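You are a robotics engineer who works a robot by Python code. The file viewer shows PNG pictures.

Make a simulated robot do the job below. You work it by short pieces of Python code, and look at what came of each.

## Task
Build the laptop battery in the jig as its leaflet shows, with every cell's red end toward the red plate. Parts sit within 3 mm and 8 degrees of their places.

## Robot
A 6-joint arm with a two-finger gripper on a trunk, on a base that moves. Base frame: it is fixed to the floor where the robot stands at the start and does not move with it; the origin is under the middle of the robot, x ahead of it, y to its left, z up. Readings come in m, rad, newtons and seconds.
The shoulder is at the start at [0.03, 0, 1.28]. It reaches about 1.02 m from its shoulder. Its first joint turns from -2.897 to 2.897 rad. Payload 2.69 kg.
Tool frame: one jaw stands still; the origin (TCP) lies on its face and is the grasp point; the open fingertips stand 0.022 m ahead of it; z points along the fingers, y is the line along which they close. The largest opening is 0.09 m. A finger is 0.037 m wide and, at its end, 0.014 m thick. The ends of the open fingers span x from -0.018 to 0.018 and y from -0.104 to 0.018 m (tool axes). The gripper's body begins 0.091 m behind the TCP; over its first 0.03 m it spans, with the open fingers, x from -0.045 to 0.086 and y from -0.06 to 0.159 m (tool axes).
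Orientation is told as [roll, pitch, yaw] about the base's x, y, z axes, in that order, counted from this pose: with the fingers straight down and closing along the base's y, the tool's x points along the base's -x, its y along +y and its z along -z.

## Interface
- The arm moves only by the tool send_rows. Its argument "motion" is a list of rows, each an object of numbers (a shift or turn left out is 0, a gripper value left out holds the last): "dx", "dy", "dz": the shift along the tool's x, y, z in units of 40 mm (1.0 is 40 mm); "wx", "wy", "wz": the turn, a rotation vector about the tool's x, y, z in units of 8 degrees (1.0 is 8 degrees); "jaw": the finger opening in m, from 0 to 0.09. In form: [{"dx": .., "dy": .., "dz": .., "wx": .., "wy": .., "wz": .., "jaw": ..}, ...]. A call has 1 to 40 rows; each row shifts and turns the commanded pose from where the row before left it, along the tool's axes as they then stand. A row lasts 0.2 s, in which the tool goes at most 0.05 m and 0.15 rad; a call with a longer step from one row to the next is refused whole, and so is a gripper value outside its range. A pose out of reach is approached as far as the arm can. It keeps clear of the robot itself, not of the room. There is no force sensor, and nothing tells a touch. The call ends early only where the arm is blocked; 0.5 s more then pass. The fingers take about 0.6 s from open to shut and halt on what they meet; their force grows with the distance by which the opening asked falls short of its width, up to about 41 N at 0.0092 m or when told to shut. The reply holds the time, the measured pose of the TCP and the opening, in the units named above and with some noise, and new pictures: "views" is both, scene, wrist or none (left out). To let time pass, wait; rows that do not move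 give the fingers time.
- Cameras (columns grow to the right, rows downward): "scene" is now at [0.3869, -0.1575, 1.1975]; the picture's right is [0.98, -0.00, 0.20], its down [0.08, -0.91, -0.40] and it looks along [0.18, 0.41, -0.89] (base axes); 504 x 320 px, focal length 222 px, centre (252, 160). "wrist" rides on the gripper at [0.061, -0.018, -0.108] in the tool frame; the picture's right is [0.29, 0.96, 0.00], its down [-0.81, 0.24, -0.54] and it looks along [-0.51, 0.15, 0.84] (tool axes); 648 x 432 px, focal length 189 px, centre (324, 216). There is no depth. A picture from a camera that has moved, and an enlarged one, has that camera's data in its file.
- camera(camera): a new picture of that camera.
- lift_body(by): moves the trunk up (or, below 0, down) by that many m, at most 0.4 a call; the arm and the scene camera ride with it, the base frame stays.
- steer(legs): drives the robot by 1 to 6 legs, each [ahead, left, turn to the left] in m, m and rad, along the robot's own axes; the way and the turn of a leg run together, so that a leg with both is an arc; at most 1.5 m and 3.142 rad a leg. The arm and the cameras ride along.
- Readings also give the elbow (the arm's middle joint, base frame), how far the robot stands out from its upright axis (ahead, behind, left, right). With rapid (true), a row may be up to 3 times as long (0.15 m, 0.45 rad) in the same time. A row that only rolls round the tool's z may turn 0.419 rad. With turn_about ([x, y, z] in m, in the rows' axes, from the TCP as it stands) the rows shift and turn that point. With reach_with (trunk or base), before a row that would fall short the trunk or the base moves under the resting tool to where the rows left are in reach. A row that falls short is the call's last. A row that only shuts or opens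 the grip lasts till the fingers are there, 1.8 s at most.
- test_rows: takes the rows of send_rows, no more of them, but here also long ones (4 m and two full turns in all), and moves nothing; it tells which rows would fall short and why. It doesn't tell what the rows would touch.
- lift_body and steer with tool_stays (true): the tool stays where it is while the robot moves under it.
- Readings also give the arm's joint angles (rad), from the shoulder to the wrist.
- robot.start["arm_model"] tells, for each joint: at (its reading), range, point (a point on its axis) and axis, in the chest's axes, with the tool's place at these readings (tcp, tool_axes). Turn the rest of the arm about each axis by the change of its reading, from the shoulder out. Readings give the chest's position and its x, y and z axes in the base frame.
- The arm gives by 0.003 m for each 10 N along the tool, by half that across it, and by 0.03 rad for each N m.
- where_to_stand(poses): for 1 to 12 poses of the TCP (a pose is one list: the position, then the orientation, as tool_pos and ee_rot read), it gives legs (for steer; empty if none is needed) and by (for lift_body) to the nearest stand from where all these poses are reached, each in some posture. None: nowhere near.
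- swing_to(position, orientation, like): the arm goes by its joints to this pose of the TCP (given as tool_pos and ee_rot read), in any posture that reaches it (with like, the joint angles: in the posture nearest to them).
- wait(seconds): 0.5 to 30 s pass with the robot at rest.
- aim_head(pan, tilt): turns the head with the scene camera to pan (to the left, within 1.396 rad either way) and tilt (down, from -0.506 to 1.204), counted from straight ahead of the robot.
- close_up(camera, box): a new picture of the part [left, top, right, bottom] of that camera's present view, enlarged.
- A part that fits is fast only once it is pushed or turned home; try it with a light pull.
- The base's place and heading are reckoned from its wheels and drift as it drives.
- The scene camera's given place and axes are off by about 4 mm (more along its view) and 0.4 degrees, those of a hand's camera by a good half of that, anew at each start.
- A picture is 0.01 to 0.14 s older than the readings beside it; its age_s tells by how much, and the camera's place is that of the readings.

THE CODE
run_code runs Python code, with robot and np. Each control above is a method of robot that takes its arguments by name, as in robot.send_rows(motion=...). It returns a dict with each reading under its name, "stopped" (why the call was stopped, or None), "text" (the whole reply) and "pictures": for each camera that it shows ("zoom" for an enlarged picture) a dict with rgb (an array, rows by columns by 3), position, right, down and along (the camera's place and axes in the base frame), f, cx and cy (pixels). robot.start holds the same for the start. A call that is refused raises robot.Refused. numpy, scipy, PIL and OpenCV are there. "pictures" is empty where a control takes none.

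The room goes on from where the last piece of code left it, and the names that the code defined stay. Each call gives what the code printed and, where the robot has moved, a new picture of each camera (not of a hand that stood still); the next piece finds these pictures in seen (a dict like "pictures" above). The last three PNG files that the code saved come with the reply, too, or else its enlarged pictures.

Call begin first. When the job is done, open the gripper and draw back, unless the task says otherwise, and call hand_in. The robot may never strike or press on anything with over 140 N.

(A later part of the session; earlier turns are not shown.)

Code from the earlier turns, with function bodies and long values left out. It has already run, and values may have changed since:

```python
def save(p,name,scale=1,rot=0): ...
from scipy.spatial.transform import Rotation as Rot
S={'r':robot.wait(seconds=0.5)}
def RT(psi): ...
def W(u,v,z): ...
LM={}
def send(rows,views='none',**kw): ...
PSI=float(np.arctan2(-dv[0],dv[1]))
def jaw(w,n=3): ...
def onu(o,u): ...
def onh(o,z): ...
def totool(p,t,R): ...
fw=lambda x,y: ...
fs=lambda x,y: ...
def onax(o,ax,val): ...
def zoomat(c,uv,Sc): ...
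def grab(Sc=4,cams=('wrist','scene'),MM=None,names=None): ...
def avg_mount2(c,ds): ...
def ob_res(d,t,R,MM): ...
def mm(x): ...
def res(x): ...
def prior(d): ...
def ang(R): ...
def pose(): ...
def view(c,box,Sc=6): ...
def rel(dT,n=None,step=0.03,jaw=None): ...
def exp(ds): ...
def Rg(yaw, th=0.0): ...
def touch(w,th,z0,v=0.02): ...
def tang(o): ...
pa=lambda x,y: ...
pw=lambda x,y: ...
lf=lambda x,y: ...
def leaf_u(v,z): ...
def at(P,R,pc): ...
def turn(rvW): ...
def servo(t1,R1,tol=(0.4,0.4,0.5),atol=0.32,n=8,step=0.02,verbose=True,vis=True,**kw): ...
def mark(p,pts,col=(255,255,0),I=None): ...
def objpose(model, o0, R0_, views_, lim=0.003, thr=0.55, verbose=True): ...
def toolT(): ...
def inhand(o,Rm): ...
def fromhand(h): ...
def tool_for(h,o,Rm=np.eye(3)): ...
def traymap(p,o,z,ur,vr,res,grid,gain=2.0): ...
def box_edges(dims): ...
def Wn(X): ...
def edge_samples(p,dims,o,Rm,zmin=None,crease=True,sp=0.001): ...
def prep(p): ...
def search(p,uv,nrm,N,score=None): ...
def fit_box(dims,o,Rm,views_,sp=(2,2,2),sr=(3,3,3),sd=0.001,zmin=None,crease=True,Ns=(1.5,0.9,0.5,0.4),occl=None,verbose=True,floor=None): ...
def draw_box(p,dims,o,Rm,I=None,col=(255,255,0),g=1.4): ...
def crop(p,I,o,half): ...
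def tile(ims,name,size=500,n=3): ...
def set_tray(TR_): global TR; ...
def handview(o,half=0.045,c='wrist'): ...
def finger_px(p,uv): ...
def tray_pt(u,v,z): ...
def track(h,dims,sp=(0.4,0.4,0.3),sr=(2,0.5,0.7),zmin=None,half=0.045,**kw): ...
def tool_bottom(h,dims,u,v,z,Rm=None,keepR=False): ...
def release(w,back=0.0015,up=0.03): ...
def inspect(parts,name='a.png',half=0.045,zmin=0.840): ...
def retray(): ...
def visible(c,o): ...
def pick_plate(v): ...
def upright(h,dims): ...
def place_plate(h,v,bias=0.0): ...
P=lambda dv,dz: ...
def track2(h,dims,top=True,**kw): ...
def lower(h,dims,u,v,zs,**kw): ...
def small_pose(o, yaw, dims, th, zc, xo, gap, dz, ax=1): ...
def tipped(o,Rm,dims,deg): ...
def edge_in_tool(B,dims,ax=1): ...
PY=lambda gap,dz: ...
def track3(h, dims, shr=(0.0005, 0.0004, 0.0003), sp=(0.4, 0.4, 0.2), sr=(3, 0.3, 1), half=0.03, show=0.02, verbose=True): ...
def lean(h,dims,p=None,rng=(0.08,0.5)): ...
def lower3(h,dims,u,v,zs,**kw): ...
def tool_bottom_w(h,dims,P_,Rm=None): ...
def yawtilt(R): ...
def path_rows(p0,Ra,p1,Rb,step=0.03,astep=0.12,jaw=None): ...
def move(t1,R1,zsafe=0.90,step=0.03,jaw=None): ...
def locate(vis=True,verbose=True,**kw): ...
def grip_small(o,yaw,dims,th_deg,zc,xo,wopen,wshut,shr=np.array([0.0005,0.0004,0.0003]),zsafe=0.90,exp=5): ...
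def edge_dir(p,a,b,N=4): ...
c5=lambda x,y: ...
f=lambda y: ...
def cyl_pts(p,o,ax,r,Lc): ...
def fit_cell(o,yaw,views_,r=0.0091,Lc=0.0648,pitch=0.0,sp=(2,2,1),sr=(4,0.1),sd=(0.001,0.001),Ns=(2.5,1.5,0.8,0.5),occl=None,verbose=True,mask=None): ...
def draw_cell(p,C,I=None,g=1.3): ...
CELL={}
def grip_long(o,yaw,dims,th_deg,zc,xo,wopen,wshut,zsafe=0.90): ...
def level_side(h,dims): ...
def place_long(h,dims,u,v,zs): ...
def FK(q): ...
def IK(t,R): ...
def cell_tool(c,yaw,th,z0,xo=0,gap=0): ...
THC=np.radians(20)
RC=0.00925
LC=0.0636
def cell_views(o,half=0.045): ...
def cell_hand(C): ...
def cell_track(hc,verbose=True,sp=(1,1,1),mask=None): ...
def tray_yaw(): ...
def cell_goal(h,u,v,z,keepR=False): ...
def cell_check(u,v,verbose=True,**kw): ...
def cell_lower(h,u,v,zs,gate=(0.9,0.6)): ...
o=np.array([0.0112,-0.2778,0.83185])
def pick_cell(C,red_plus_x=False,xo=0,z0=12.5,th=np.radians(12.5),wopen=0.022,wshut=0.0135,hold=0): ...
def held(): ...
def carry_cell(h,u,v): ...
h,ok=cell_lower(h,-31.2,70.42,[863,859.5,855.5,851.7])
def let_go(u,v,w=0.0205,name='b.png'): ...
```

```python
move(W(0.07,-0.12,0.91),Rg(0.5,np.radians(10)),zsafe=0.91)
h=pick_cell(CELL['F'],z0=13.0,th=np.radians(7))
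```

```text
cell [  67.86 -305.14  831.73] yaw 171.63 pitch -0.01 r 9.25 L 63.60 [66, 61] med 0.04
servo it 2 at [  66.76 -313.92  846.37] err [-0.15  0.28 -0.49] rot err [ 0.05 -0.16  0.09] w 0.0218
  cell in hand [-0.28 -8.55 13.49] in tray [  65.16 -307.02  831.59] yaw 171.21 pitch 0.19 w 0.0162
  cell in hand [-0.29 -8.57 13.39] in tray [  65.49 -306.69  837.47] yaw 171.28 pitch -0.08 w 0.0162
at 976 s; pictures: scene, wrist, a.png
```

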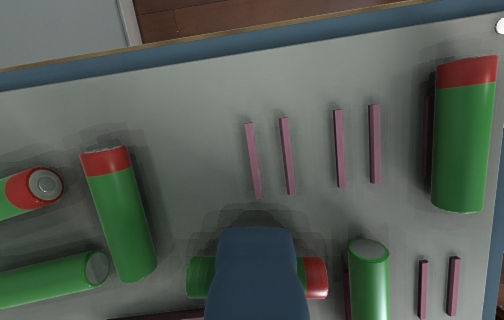

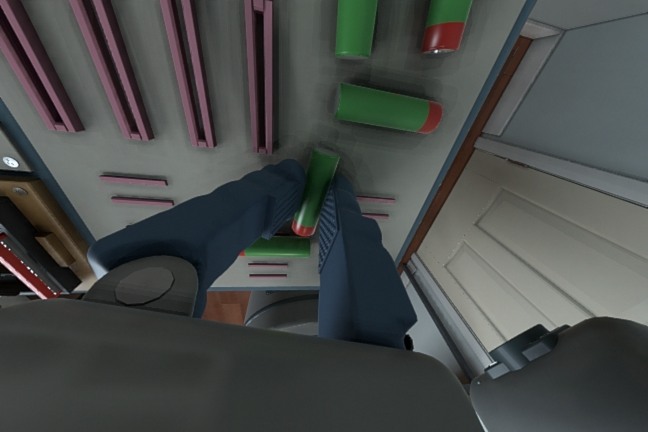

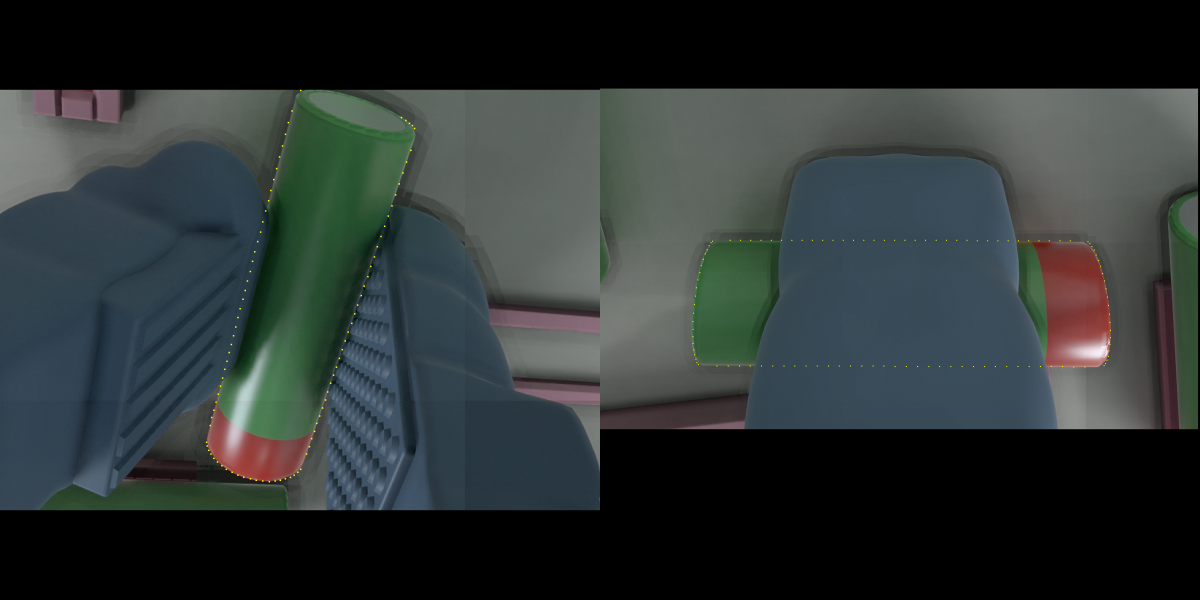

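```python
CELL.pop('F')
def zrel(h): return 851.7-(h[0][2]*1000-12.5)*0.94
def put_cell(h,u,v,key,auto=True):
    h=carry_cell(h,u,v); LM.pop(key,None)
    h,ok=cell_lower(h,u,v,[863,859.5,855.5,zrel(h)],gate=(0.9,0.5)); tile(S['trk'],'c.png',700)
    x=S['x']
    if auto and ok and abs(x[0]-u)<1.0 and abs(x[1]-v)<0.75 and x[2]<zrel(h)+1.2:
        let_go(u,v-0.42); return h,True
    print('not released'); return h,False
h,ok=put_cell(h,13.2,0.17,'x5')
```

```text
cell in hand [-0.33 -8.45 13.4 ] in tray [ 12.98   0.95 871.67] yaw -89.90 pitch 0.38 w 0.0162
servo it 2 at [1.6850e+01 1.9000e-01 8.8209e+02] err [-0.11 -0.    0.39] rot err [-0.09  0.1   0.14] w 0.0162
  cell in hand [-0.33 -8.53 13.46] in tray [1.3230e+01 1.3000e-01 8.6653e+02] yaw -90.08 pitch 0.08 w 0.0162
  cell in hand [-0.34 -8.54 13.47] in tray [ 1.3640e+01 -5.8000e-01  8.6323e+02] yaw -90.03 pitch 0.12 w 0.0162
  cell in hand [-0.35 -8.54 13.47] in tray [ 1.3680e+01 -5.3000e-01  8.6329e+02] yaw -90.01 pitch 0.15 w 0.0162
  cell in hand [-0.29 -8.55 13.48] in tray [1.3330e+01 5.6000e-01 8.6278e+02] yaw -90.06 pitch 0.16 w 0.0162
  cell in hand [-0.33 -8.55 13.48] in tray [ 1.3960e+01 -3.1000e-01  8.6025e+02] yaw -90.01 pitch 0.20 w 0.0162
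  cell in hand [-0.28 -8.55 13.47] in tray [1.3440e+01 7.5000e-01 8.5552e+02] yaw -90.02 pitch 0.15 w 0.0162
  cell in hand [-0.29 -8.55 13.46] in tray [1.3440e+01 7.5000e-01 8.5549e+02] yaw -90.00 pitch 0.13 w 0.0162
  cell in hand [-0.29 -8.55 13.45] in tray [ 1.3580e+01 -2.2000e-01  8.5581e+02] yaw -90.02 pitch 0.15 w 0.0162
  cell in hand [-0.33 -8.54 13.54] in tray [ 1.3050e+01 -1.5000e-01  8.5096e+02] yaw -90.01 pitch 0.20 w 0.0162
seat 13.2 -0.24999999999999997 cell [ 1.3710e+01 -1.0000e-01  8.3839e+02] yaw -90.09 pitch -0.80
at 1005 s; pictures: scene, wrist, c.png, b.png
```

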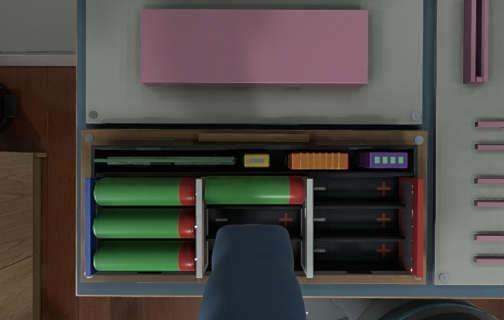

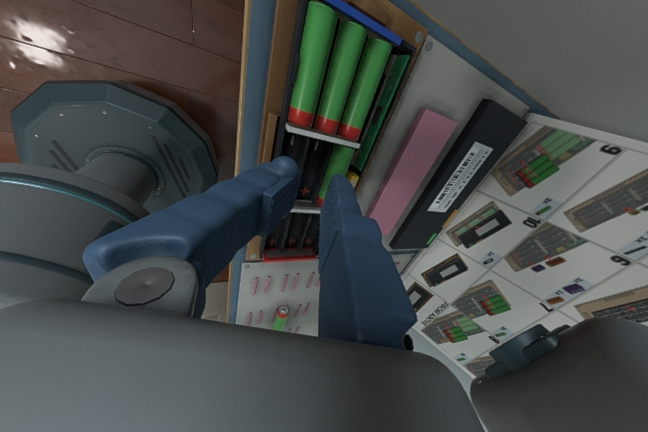

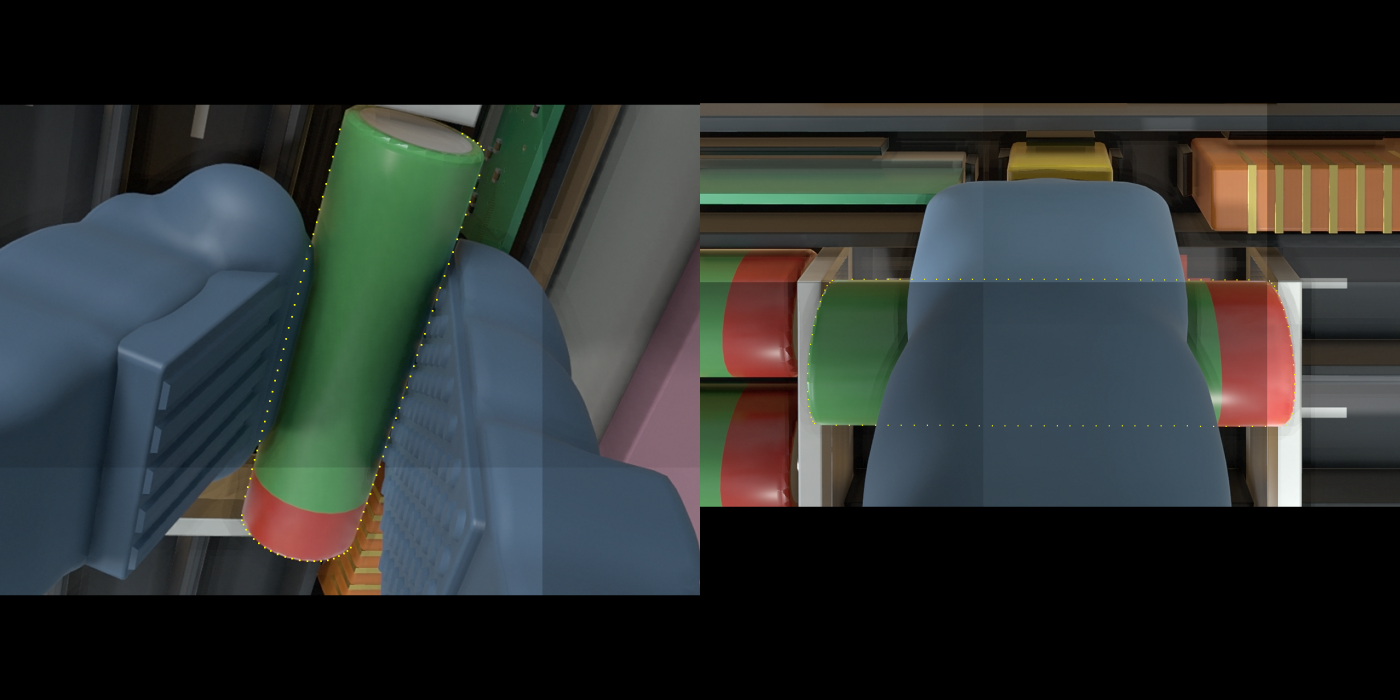

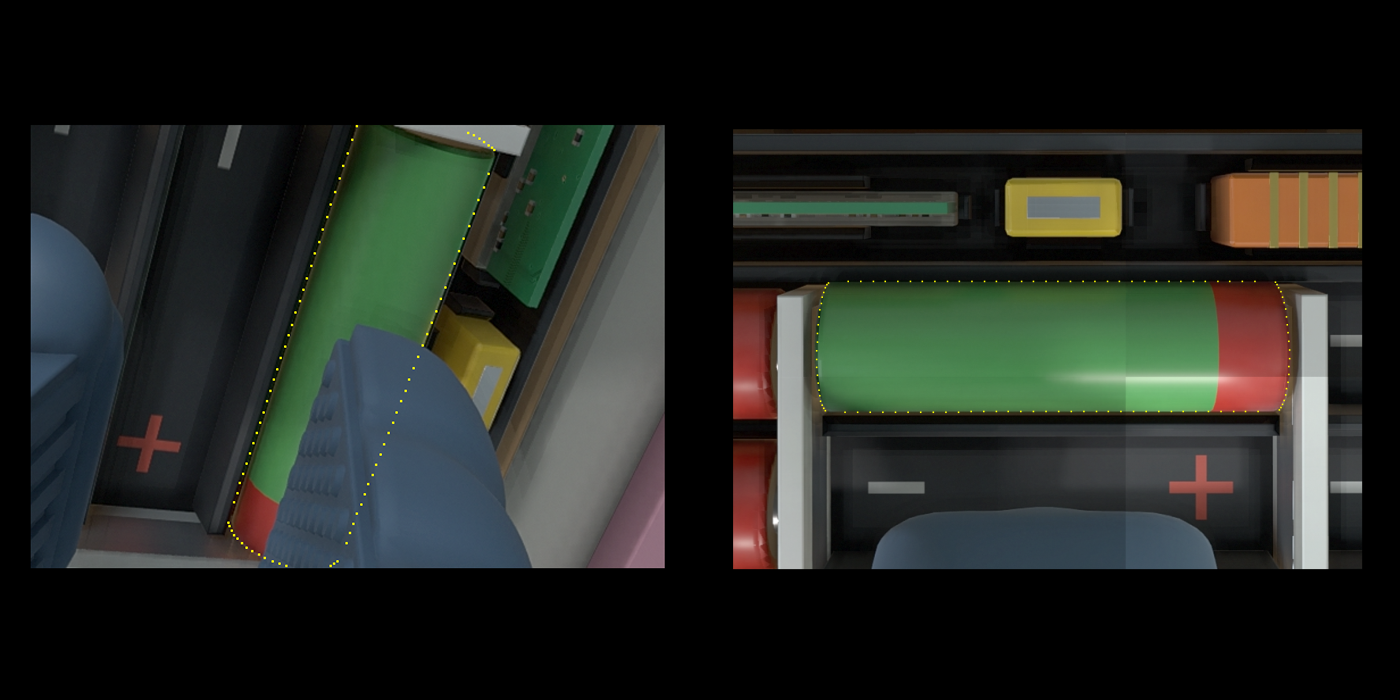

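```python
np.set_printoptions(suppress=True)
retray()
h=pick_cell(CELL['C'],z0=12.7,th=np.radians(12)); CELL.pop('C')
h,ok=put_cell(h,-9,0.17,'x4')
```

```text
obj [  0.09  -0.44 827.87] [-0.02 -0.04  0.38] n 8 rms 0.4
cell [  11.27 -278.07  831.97] yaw 90.01 pitch -0.06 r 9.25 L 63.60 [67, 60] med 0.06
servo it 1 at [   3.26 -277.76  846.56] err [ 0.6  -0.31 -0.37] rot err [0.26 0.15 0.08] w 0.0218
  cell in hand [ 0.51 -8.62 13.08] in tray [   7.82 -277.73  832.2 ] yaw 89.63 pitch -0.22 w 0.0166
  cell in hand [ 0.49 -8.6  13.08] in tray [   8.25 -277.3   835.01] yaw 89.66 pitch -0.18 w 0.0166
Traceback (most recent call last):
  File "code121", line 5, in <module>
    h,ok=put_cell(h,-9,0.17,'x4')
         ~~~~~~~~^^^^^^^^^^^^^^^^
  File "code120", line 5, in put_cell
    h=carry_cell(h,u,v); LM.pop(key,None)
  File "code117", line 7, in carry_cell
    move(W(0.075,min(t[1]+0.08,-0.2),0.895),Rg(y,th),zsafe=0.89,step=0.02); held()
                                                                            ~~~~^^
  File "code117", line 3, in held
    if S['r']['width']<0.0148: raise RuntimeError('cell lost, w=%s'%S['r']['width'])
                               ^^^^^^^^^^^^^^^^^^^^^^^^^^^^^^^^^^^^^^^^^^^^^^^^^^^^^
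RuntimeError: cell lost, w=0.0136
at 1024 s; pictures: scene, wrist, a.png
```

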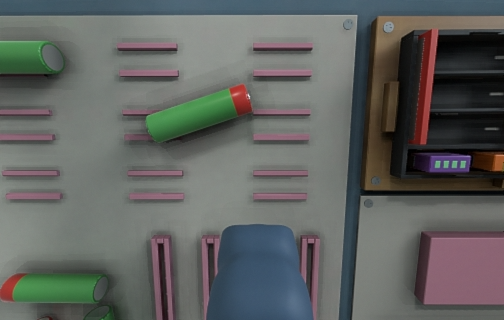

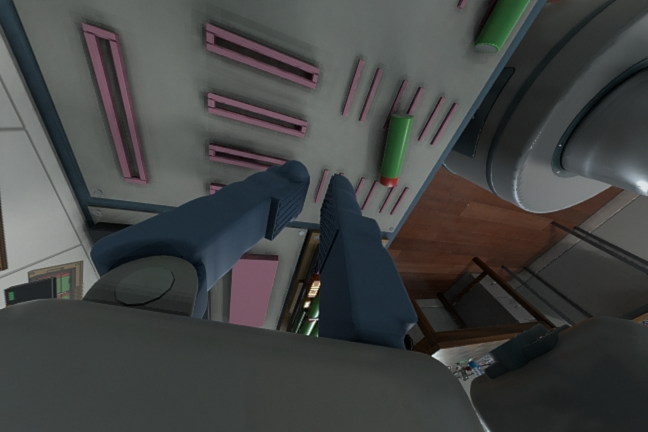

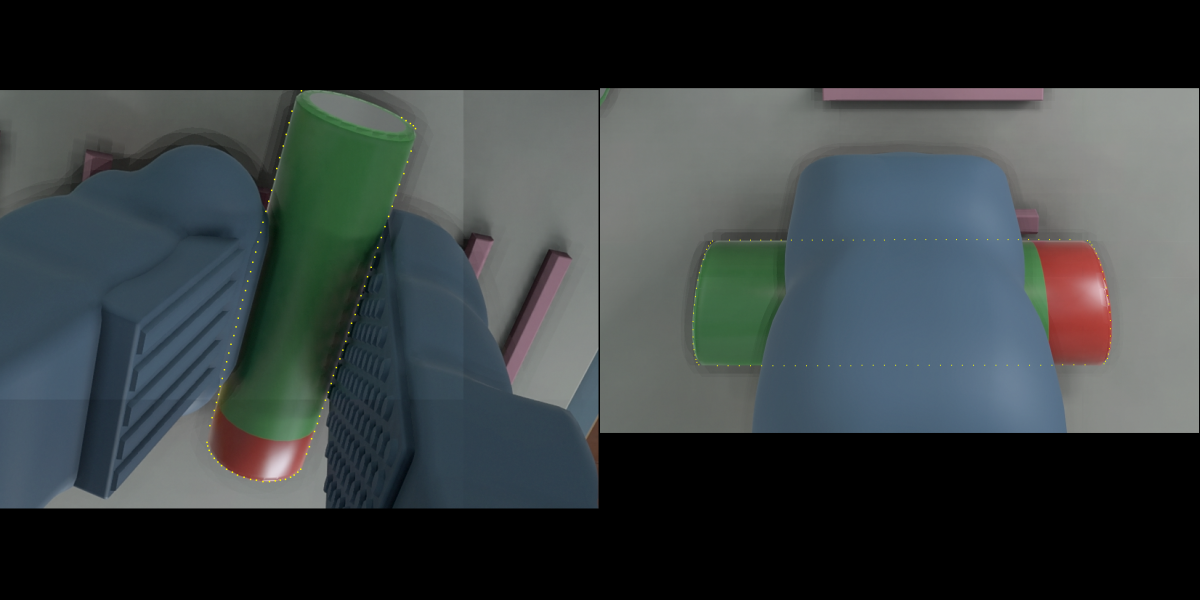

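```python
print(S['r']['text'])
print('PSI',PSI,'W',W(0,0,0.89),W(0,-0.275,0.89),W(0.01,-0.184,0.89))
for P_ in [(-0.036,-0.272,0.855),(-0.036,-0.272,0.91),(0.003,-0.277,0.85),(0.003,-0.277,0.89),(0.006,-0.184,0.89),(0.075,-0.2,0.895)]:
    print(P_,IK(W(*P_),Rg(np.pi/2,np.radians(12))))
print([k for k in S.keys()]); print(robot.start['arm_model'])
locate()
o=np.array([0.003,-0.232,0.833]); p=handview(o,0.06,'scene'); save(p,'a.png'); p2=handview(o,0.06,'wrist'); save(p2,'b.png',2)
```

```text
time: 1024.0
tool_pos: [0.5088, 0.0117, 0.8942]
ee_rot: [0.216, -0.001, 1.272]
width: 0.0136
joint angles: [0.007, 0.396, 0.0, 1.78, 0.07, 1.169, -1.312]
elbow: [0.2223, -0.0013, 1.3084]
joints allow a turn about the tool's z of: [4.189, -1.571]
trunk travel left (down, up): [-0.018, 0.522]
robot x, y, heading: [0.0004, 0.0013, 0.005]
stands out: [0.605, 0.27, 0.27, 0.27]
chest position: [0.0015, -0.0003, 0.9497]
chest axes: [[1.0, 0.0, -0.0028], [0.0, 1.0, 0.0], [0.0028, 0.0, 1.0]]
head pan, tilt: [0.002, 0.353]
PSI -0.298890161381989 W [0.49309541 0.22702537 0.89      ] [ 0.41211898 -0.03578219  0.89      ] [0.44847146 0.04823862 0.89      ]
(-0.036, -0.272, 0.855) [ 0.1   0.2   2.21  0.05  0.94 -1.41]
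(-0.036, -0.272, 0.91) [ 0.1   0.11  2.15  0.05  1.09 -1.4 ]
(0.003, -0.277, 0.85) [ 0.13  0.28  2.1   0.05  0.96 -1.43]
(0.003, -0.277, 0.89) [ 0.13  0.22  2.06  0.04  1.07 -1.42]
(0.006, -0.184, 0.89) [-0.07  0.28  1.98  0.09  1.08 -1.25]
(0.075, -0.2, 0.895) [ 0.01  0.4   1.78  0.07  1.17 -1.31]
['r', 't', 'R', 'tr', 'fitdata', 'trk', 'x']
{'at': [0.73269, 0.44157, 0.0, 2.08672, 0.00035, 0.61209, -0.73321], 'range': [[-2.86234, 2.86234], [-1.46608, 2.05949], [0.0, 0.0], [0.03491, 2.56563], [-2.86234, 2.86234], [-2.00713, 2.00713], [-3.00197, 3.00197]], 'point': [[0.0276, 0.0018, -0.1724], [0.0272, 0.0021, 0.0007], [0.0657, -0.0326, 0.1109], [0.1819, -0.1372, 0.3511], [0.2574, -0.2051, 0.2761], [0.3668, -0.3035, 0.0683], [0.367, -0.3036, -0.0017]], 'axis': [[0.0022, -0.0016, -1.0], [0.6689, 0.7434, 0.0003], [0.0, 0.0, 0.0], [0.6689, 0.7434, 0.0003], [0.4296, -0.3863, -0.8162], [0.6691, 0.7431, 0.0005], [0.0032, -0.0022, -1.0]], 'slides': [False, False, False, False, False, False, False], 'tcp': [0.3675, -0.304, -0.1697], 'tool_axes': [[-1.0, -0.0001, -0.0032], [-0.0001, 1.0, -0.0022], [0.0032, -0.0022, -1.0]]}
loc [  77.69 -200.88  893.39] [12.29 -0.13 90.06] n 11 rms 1.0 corr [-0.3 -0.  -0.2] w 0.0136 dropped ['sx0']
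at 1025 s; pictures: scene, wrist, a.png, b.png
```

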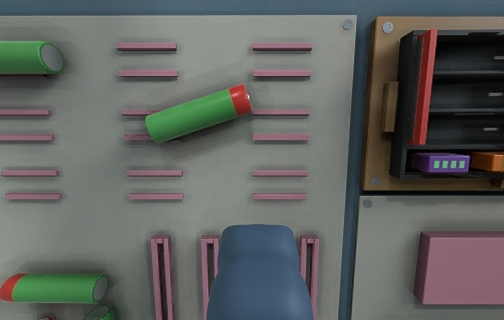

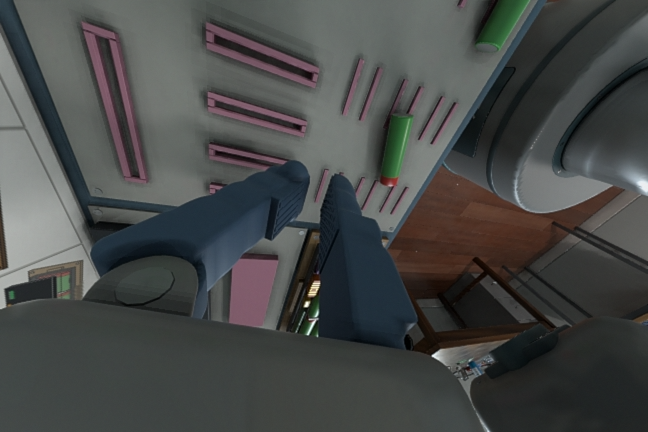

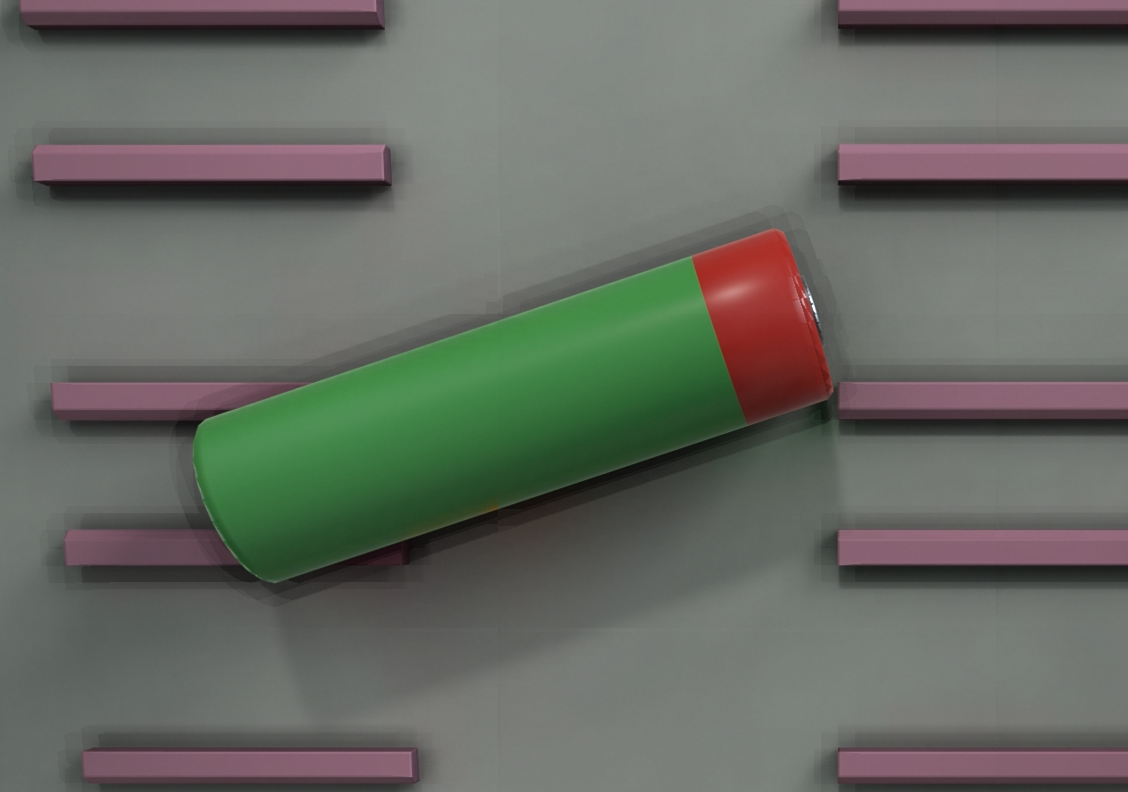

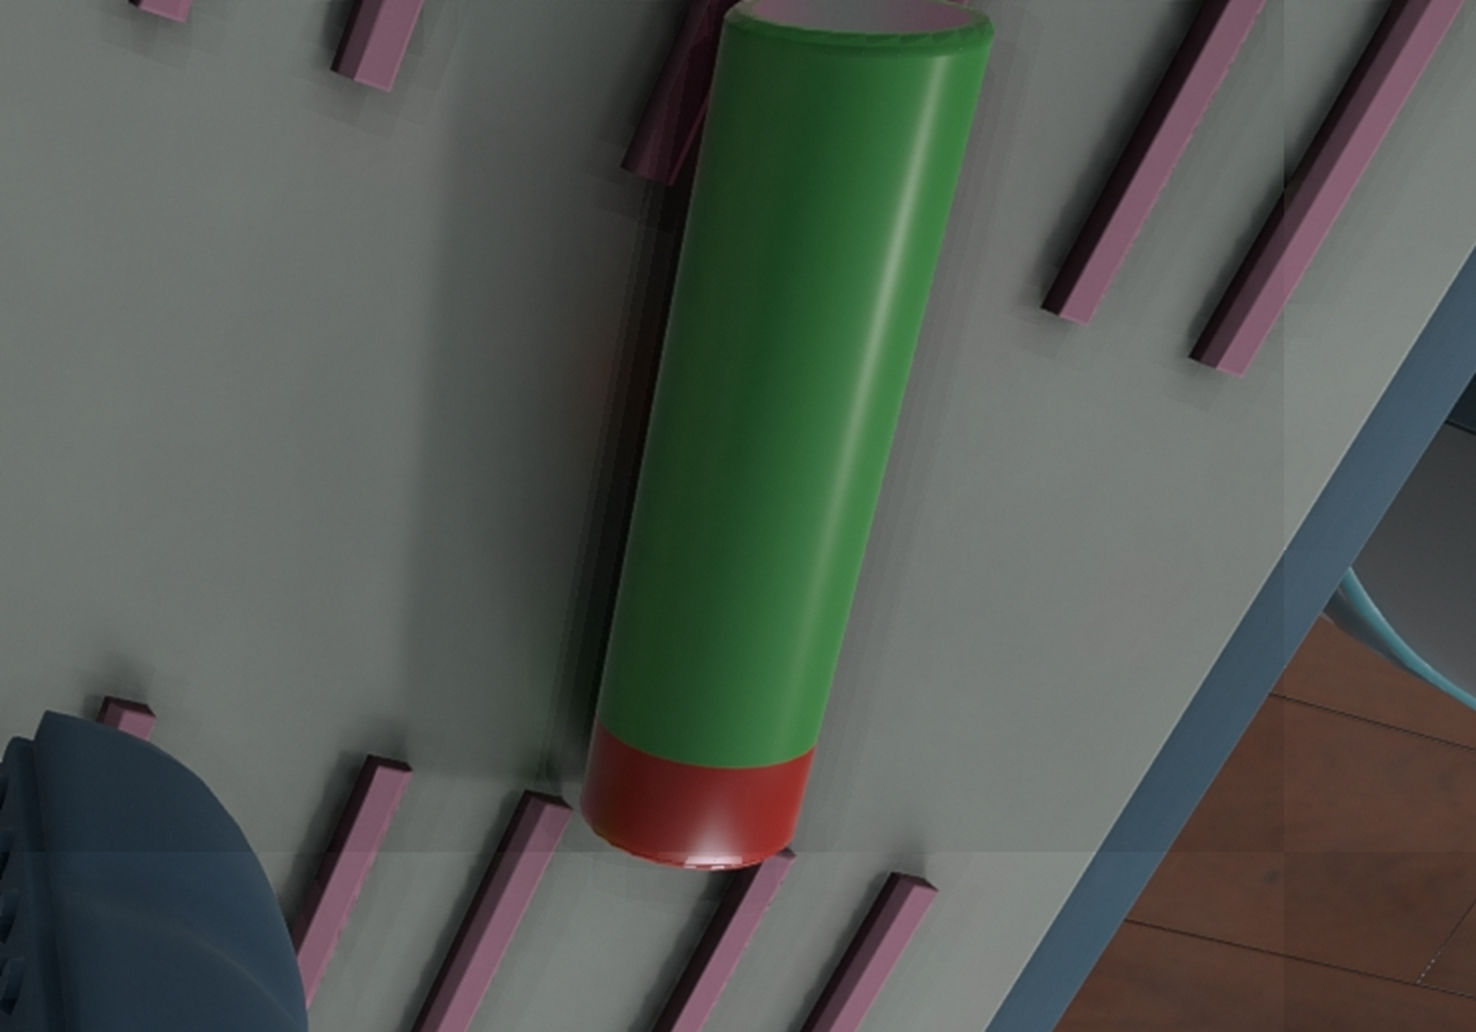

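```python
o=np.array([0.003,-0.238,0.8322])
vs=cell_views(o,0.06)
C=fit_cell(o,np.radians(107),vs,r=RC,Lc=LC,sp=(5,5,1),sr=(5,2),Ns=(6,4,2.5,1.5,0.8),occl=finger_px)
C=fit_cell(C[0],np.arctan2(C[1][1],C[1][0]),vs,r=RC,Lc=LC,sp=(5,5,1),sr=(5,2),Ns=(4,2.5,1.5,0.8),occl=finger_px)
tile([crop(p,draw_cell(p,C),C[0],0.055) for p in vs],'a.png',700)
```

```text
cell [   3.92 -236.88  832.39] yaw 108.23 pitch -1.68 r 9.25 L 63.60 [98, 112] med 0.05
cell [   3.92 -236.88  832.39] yaw 108.23 pitch -1.67 r 9.25 L 63.60 [98, 112] med 0.05
at 1025 s; pictures: a.png
```

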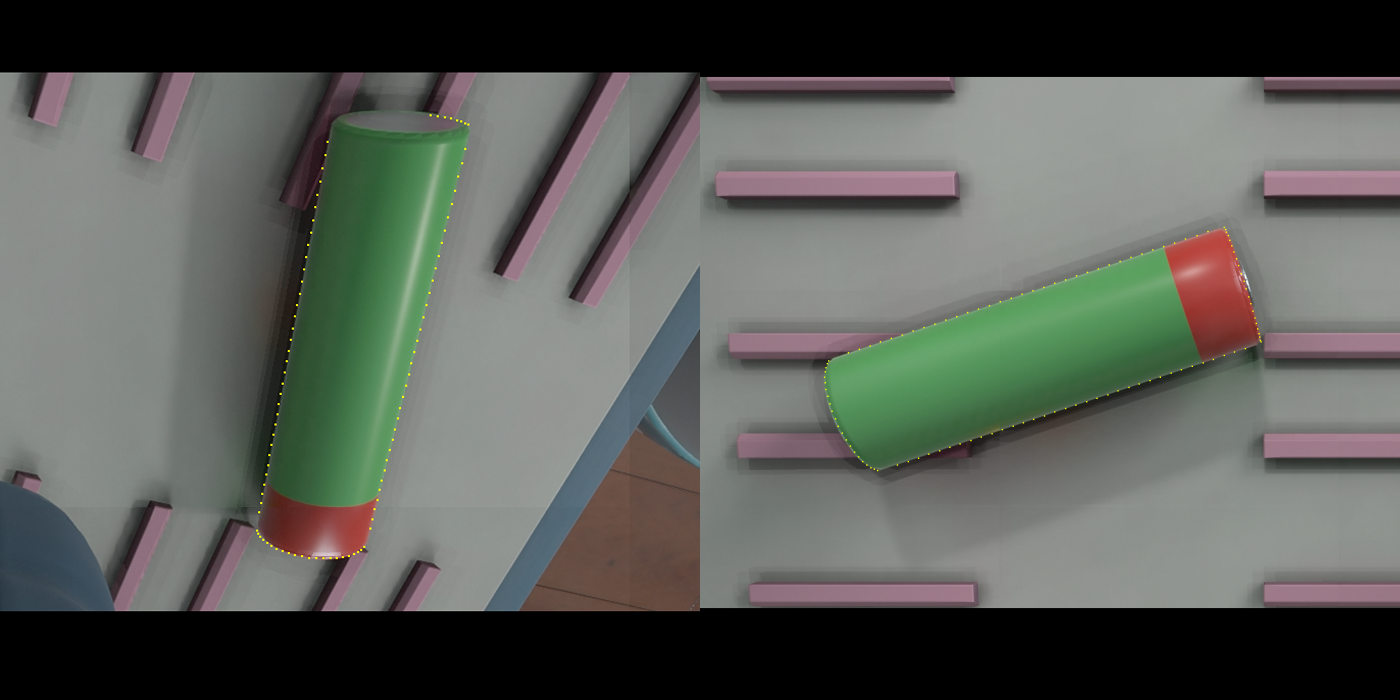

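```python
h=pick_cell(C,z0=12.0,th=np.radians(13),wshut=0.010,hold=3)
for d in [(0,0,0.003),(0.012,0,0),(-0.012,0,0),(0,0.012,0),(0,-0.012,0)]:
    rel(d,n=1); locate(verbose=False); h,x=cell_track(h)
tile(S['trk'],'a.png',700)
```

```text
cell [   3.99 -237.31  831.96] yaw 107.76 pitch -0.01 r 9.25 L 63.60 [60, 53] med 0.07
servo it 1 at [  -2.86 -240.06  845.42] err [-0.11  0.52  0.2 ] rot err [-0.09 -0.04  0.15] w 0.0214
  cell in hand [-0.61 -8.47 10.36] in tray [   0.89 -237.25  833.24] yaw 107.75 pitch -1.53 w 0.0168
  cell in hand [-0.58 -8.47 10.36] in tray [   2.05 -236.09  838.11] yaw 107.72 pitch -1.54 w 0.0168
  cell in hand [-0.59 -8.47 10.37] in tray [   2.04 -236.09  838.1 ] yaw 107.73 pitch -1.56 w 0.0168
  cell in hand [-0.56 -8.5  10.37] in tray [   1.97 -235.91  841.52] yaw 107.75 pitch -1.52 w 0.0168
  cell in hand [-0.65 -8.48 10.39] in tray [  13.51 -235.39  841.51] yaw 107.73 pitch -1.59 w 0.0168
  cell in hand [-0.58 -8.5  10.38] in tray [   0.8  -236.18  841.14] yaw 107.71 pitch -1.53 w 0.0168
  cell in hand [-0.61 -8.48 10.38] in tray [   0.33 -224.92  839.9 ] yaw 107.69 pitch -1.56 w 0.0168
  cell in hand [-0.57 -8.5  10.37] in tray [   1.25 -237.46  840.09] yaw 108.15 pitch -1.81 w 0.0168
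at 1047 s; pictures: scene, wrist, a.png
```

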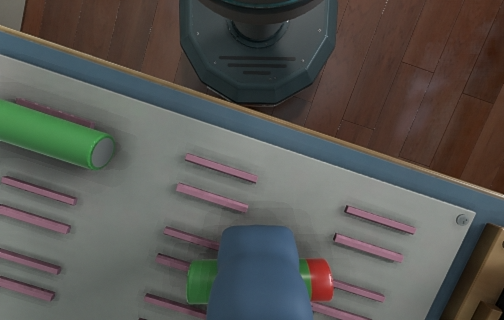

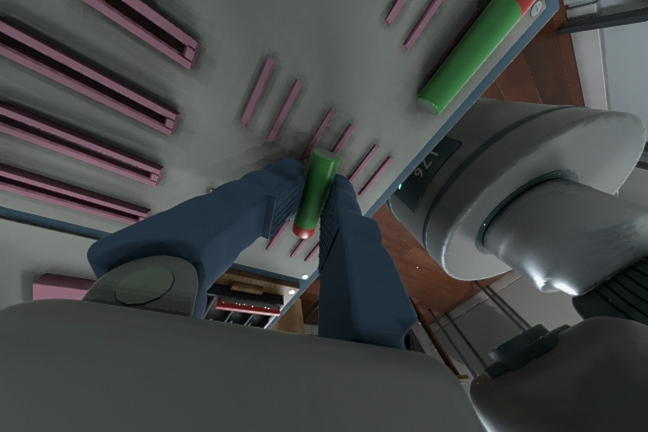

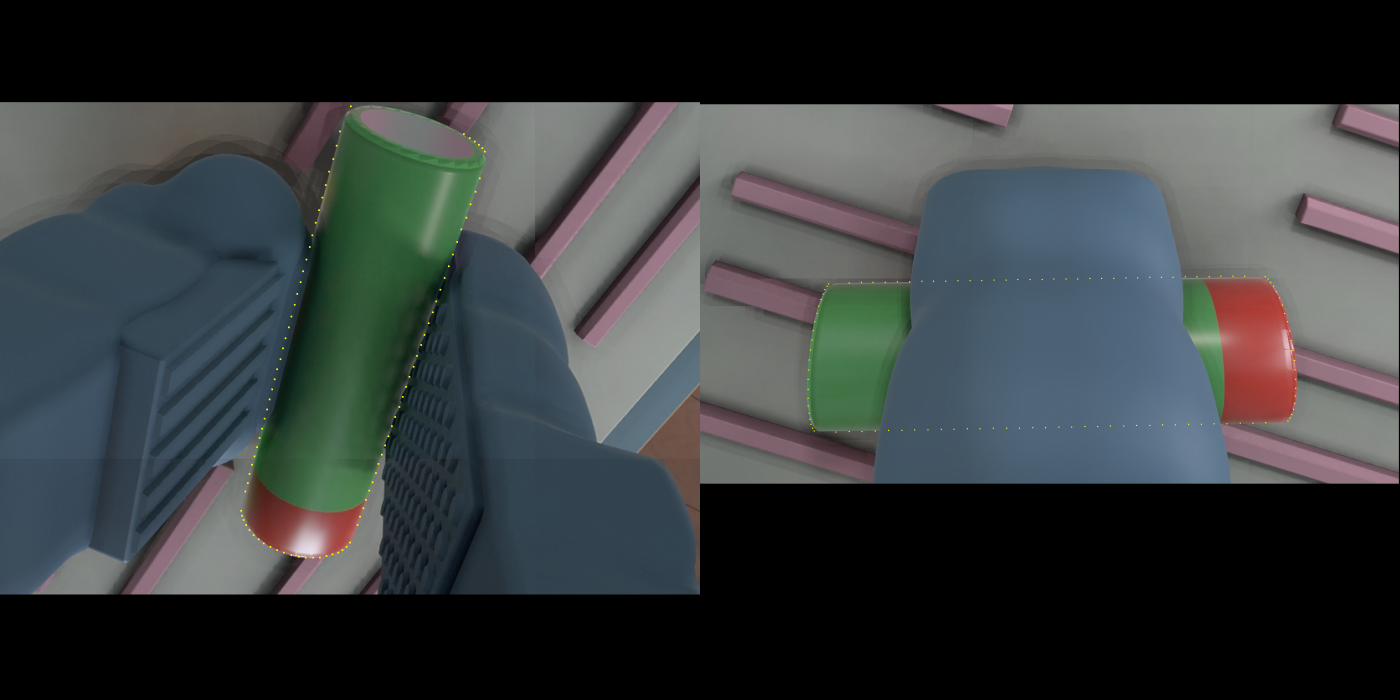

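```python
def cell_goal(h,u,v,z,keepR=False,th=None):
    if keepR: R=pose()[1]
    else:
        a=-np.pi/2+tray_yaw(); R=Rg(a,THC if th is None else th)
        ax=R@h[1]; want=RT(PSI)@np.array([np.cos(a),np.sin(a),0]); rv=np.cross(ax,want); assert np.linalg.norm(rv)<0.08 and ax@want>0
        R=Rot.from_rotvec(rv).as_matrix()@R
    return W(*tray_pt(u,v,z))-R@h[0],R
def carry_to(h,P_,R,step=0.015):
    t,R0_=pose(); t1=W(*(np.array(P_)/1000))-R@h[0]; rows=path_rows(t,R0_,t1,R,step=step,astep=0.10)
    if len(rows)<=40:
        tx=robot.test_rows(motion=rows)['text']
        if 'every row is in reach' not in tx: raise RuntimeError(tx)
    send(rows); held()
def cellpos(h): t,R=toolT(); return (t+R@h[0])*1000
def carry_cell(h,u,v,zc=866,via=(62,-190)):
    p=cellpos(h); y,a=yawtilt(pose()[1]); th=np.linalg.norm(a)
    carry_to(h,[p[0],p[1],max(p[2],856)],pose()[1],step=0.005)
    carry_to(h,[via[0],via[1],856],Rg(y,th))
    carry_to(h,[via[0],via[1],856],Rg(-np.pi/2,th))
    carry_to(h,[via[0],-150,zc],Rg(-np.pi/2,th))
    t1,R1=cell_goal(h,u,v,zc)
    carry_to(h,[max(u,5),v-20,zc+1],Rg(-np.pi/2,np.radians(16)))
    carry_to(h,tray_pt(u,v,zc+1)*1000,R1); locate(verbose=False)
    h,x=cell_track(h)
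    servo(*cell_goal(h,u,v,zc),tol=(0.7,0.5,1.0),n=5); h,x=cell_track(h); held()
    return h
h=carry_cell(h,-9,0.3); LM.pop('x4',None); tile(S['trk'],'a.png',700)
```

```text
cell in hand [-0.64 -8.42 10.44] in tray [ -8.7   -0.11 867.57] yaw -89.99 pitch -0.13 w 0.0168
servo it 1 at [ -4.71   0.35 877.72] err [0.14 0.39 0.95] rot err [ 0.2  -0.13 -0.03] w 0.0168
  cell in hand [-0.66 -8.42 10.45] in tray [ -9.09  -0.08 865.02] yaw -89.95 pitch -0.16 w 0.0168
at 1064 s; pictures: scene, wrist, a.png
```

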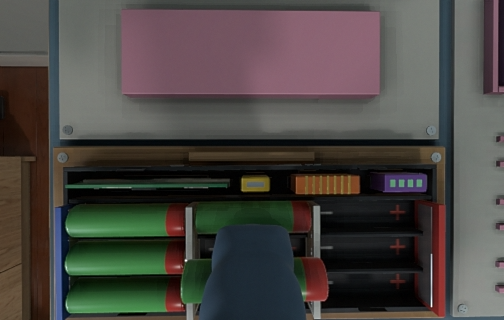

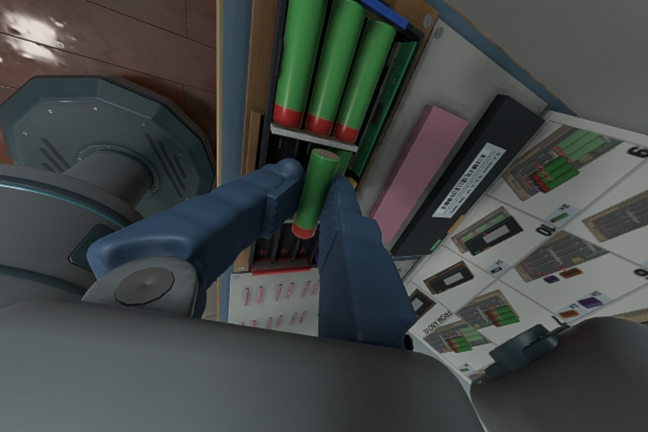

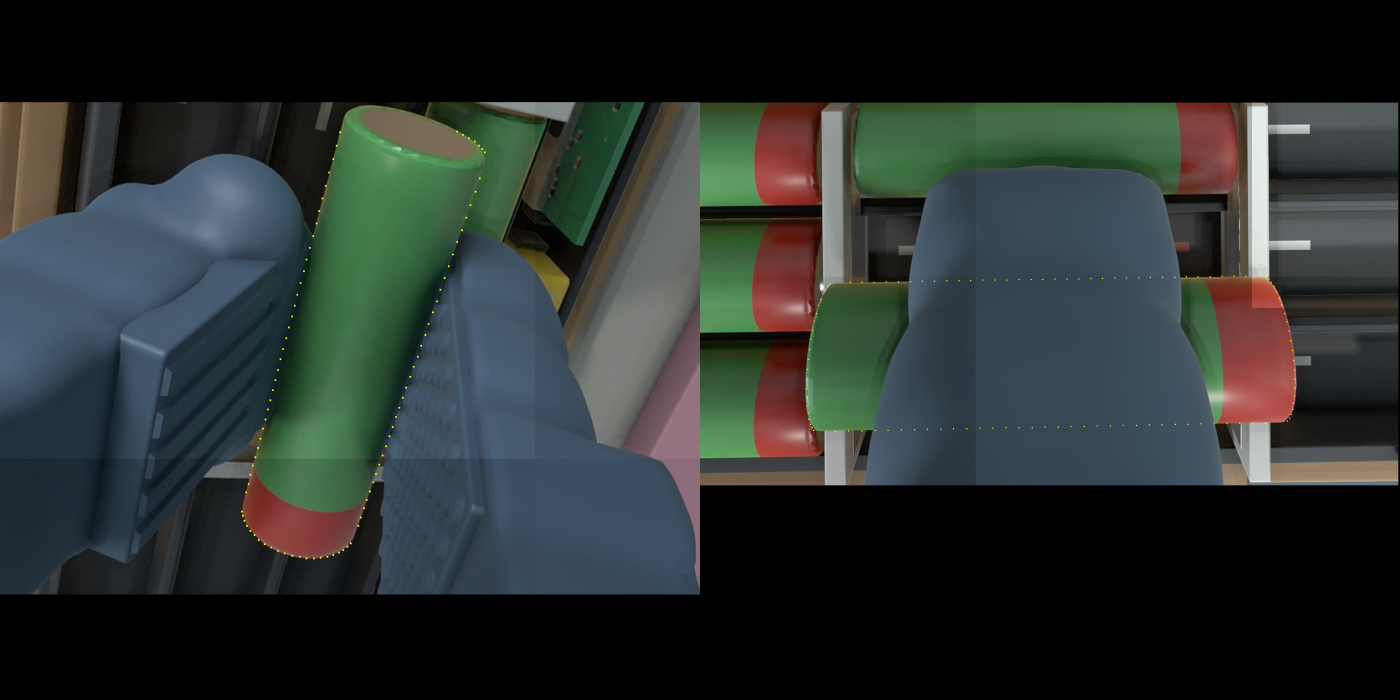

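```python
def finish_cell(h,u,v,vs):
    zr=zrel(h)
    h,ok=cell_lower(h,u,v,[862,859,zr+2.5,zr],gate=(0.9,0.5)); tile(S['trk'],'c.png',700)
    x=S['x']
    if ok and abs(x[0]-u)<1.0 and abs(x[1]-v)<0.7 and x[2]<zr+1.2:
        let_go(u,vs,w=0.021); return h,True
    print('not released'); return h,False
h,ok=finish_cell(h,-9,0.3,-0.25)
```

```text
cell in hand [-0.68 -8.43 10.46] in tray [ -8.46  -1.04 862.51] yaw -89.96 pitch -0.19 w 0.0168
  cell in hand [-0.64 -8.41 10.44] in tray [ -8.77   0.11 862.08] yaw -89.97 pitch -0.15 w 0.0168
  cell in hand [-0.63 -8.42 10.44] in tray [ -8.6    0.28 860.1 ] yaw -89.97 pitch -0.12 w 0.0168
  cell in hand [-0.65 -8.42 10.42] in tray [ -9.98   0.3  855.59] yaw -89.98 pitch -0.13 w 0.0168
  cell in hand [-0.63 -8.43 10.43] in tray [ -9.35   0.4  855.07] yaw -89.96 pitch -0.15 w 0.0168
  cell in hand [-0.62 -8.43 10.43] in tray [ -8.73   0.45 854.53] yaw -89.98 pitch -0.17 w 0.0168
seat -9 -0.25 cell [ -8.35   0.44 838.58] yaw -90.17 pitch -0.20
at 1073 s; pictures: scene, wrist, c.png, b.png
```

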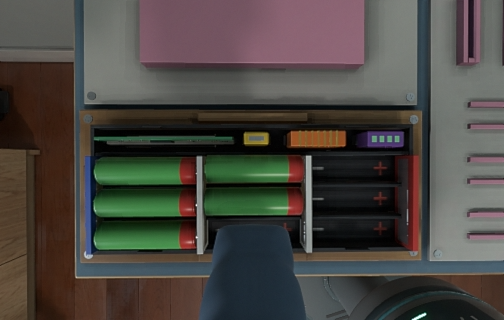

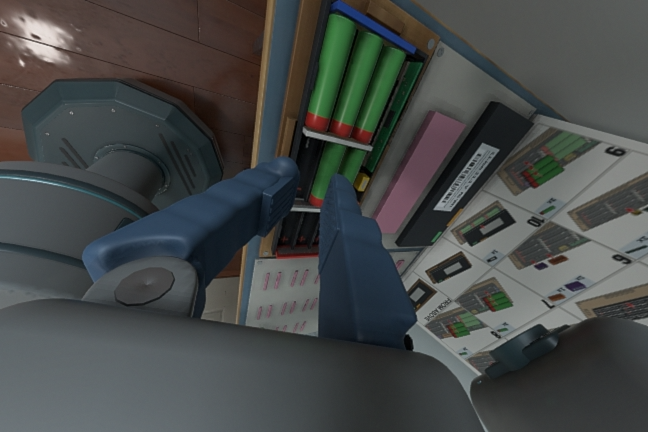

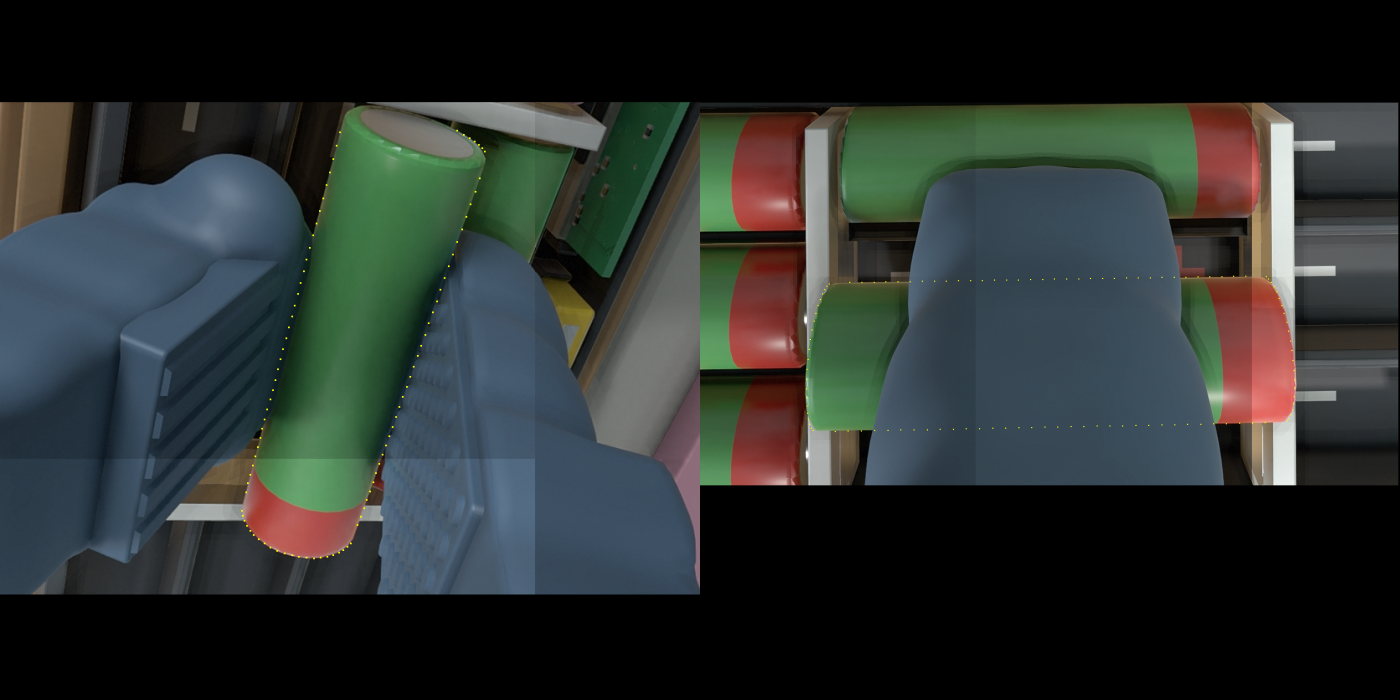

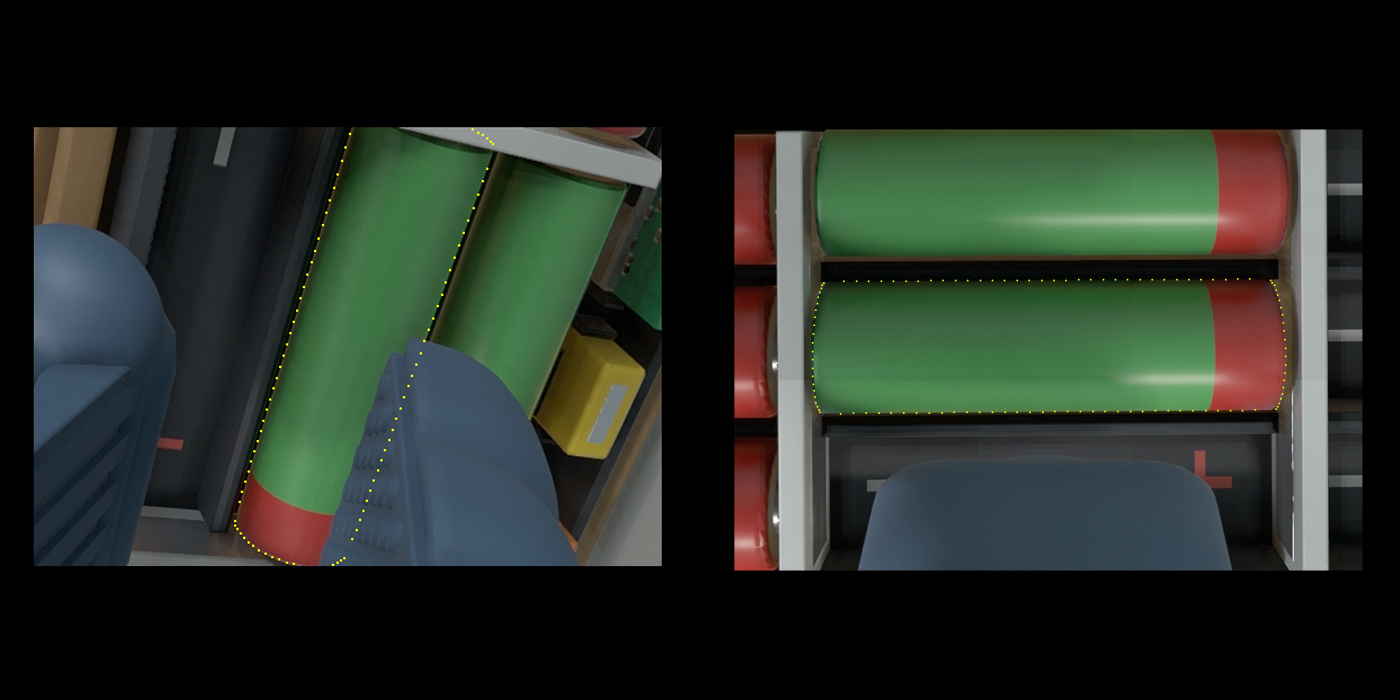

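```python
retray()
move(W(0.10,-0.2,0.90),Rg(0,np.radians(12)),zsafe=0.90)
h=pick_cell(CELL['H'],z0=11.8,th=np.radians(12.5),wshut=0.010)
```

```text
obj [ -0.27  -0.53 827.83] [ 0.04 -0.    0.1 ] n 6 rms 0.5
cell [ 180.45 -314.53  831.75] yaw 6.31 pitch -0.04 r 9.25 L 63.60 [66, 60] med 0.04
servo it 2 at [ 179.55 -306.6   845.05] err [ 0.08 -0.5   0.32] rot err [-0.03  0.19 -0.16] w 0.0217
  cell in hand [-0.02 -8.47 11.13] in tray [ 180.12 -312.43  831.85] yaw 6.13 pitch -0.29 w 0.0168
  cell in hand [-0.02 -8.47 11.13] in tray [ 180.07 -311.94  836.71] yaw 6.10 pitch -0.29 w 0.0168
at 1093 s; pictures: scene, wrist, a.png
```

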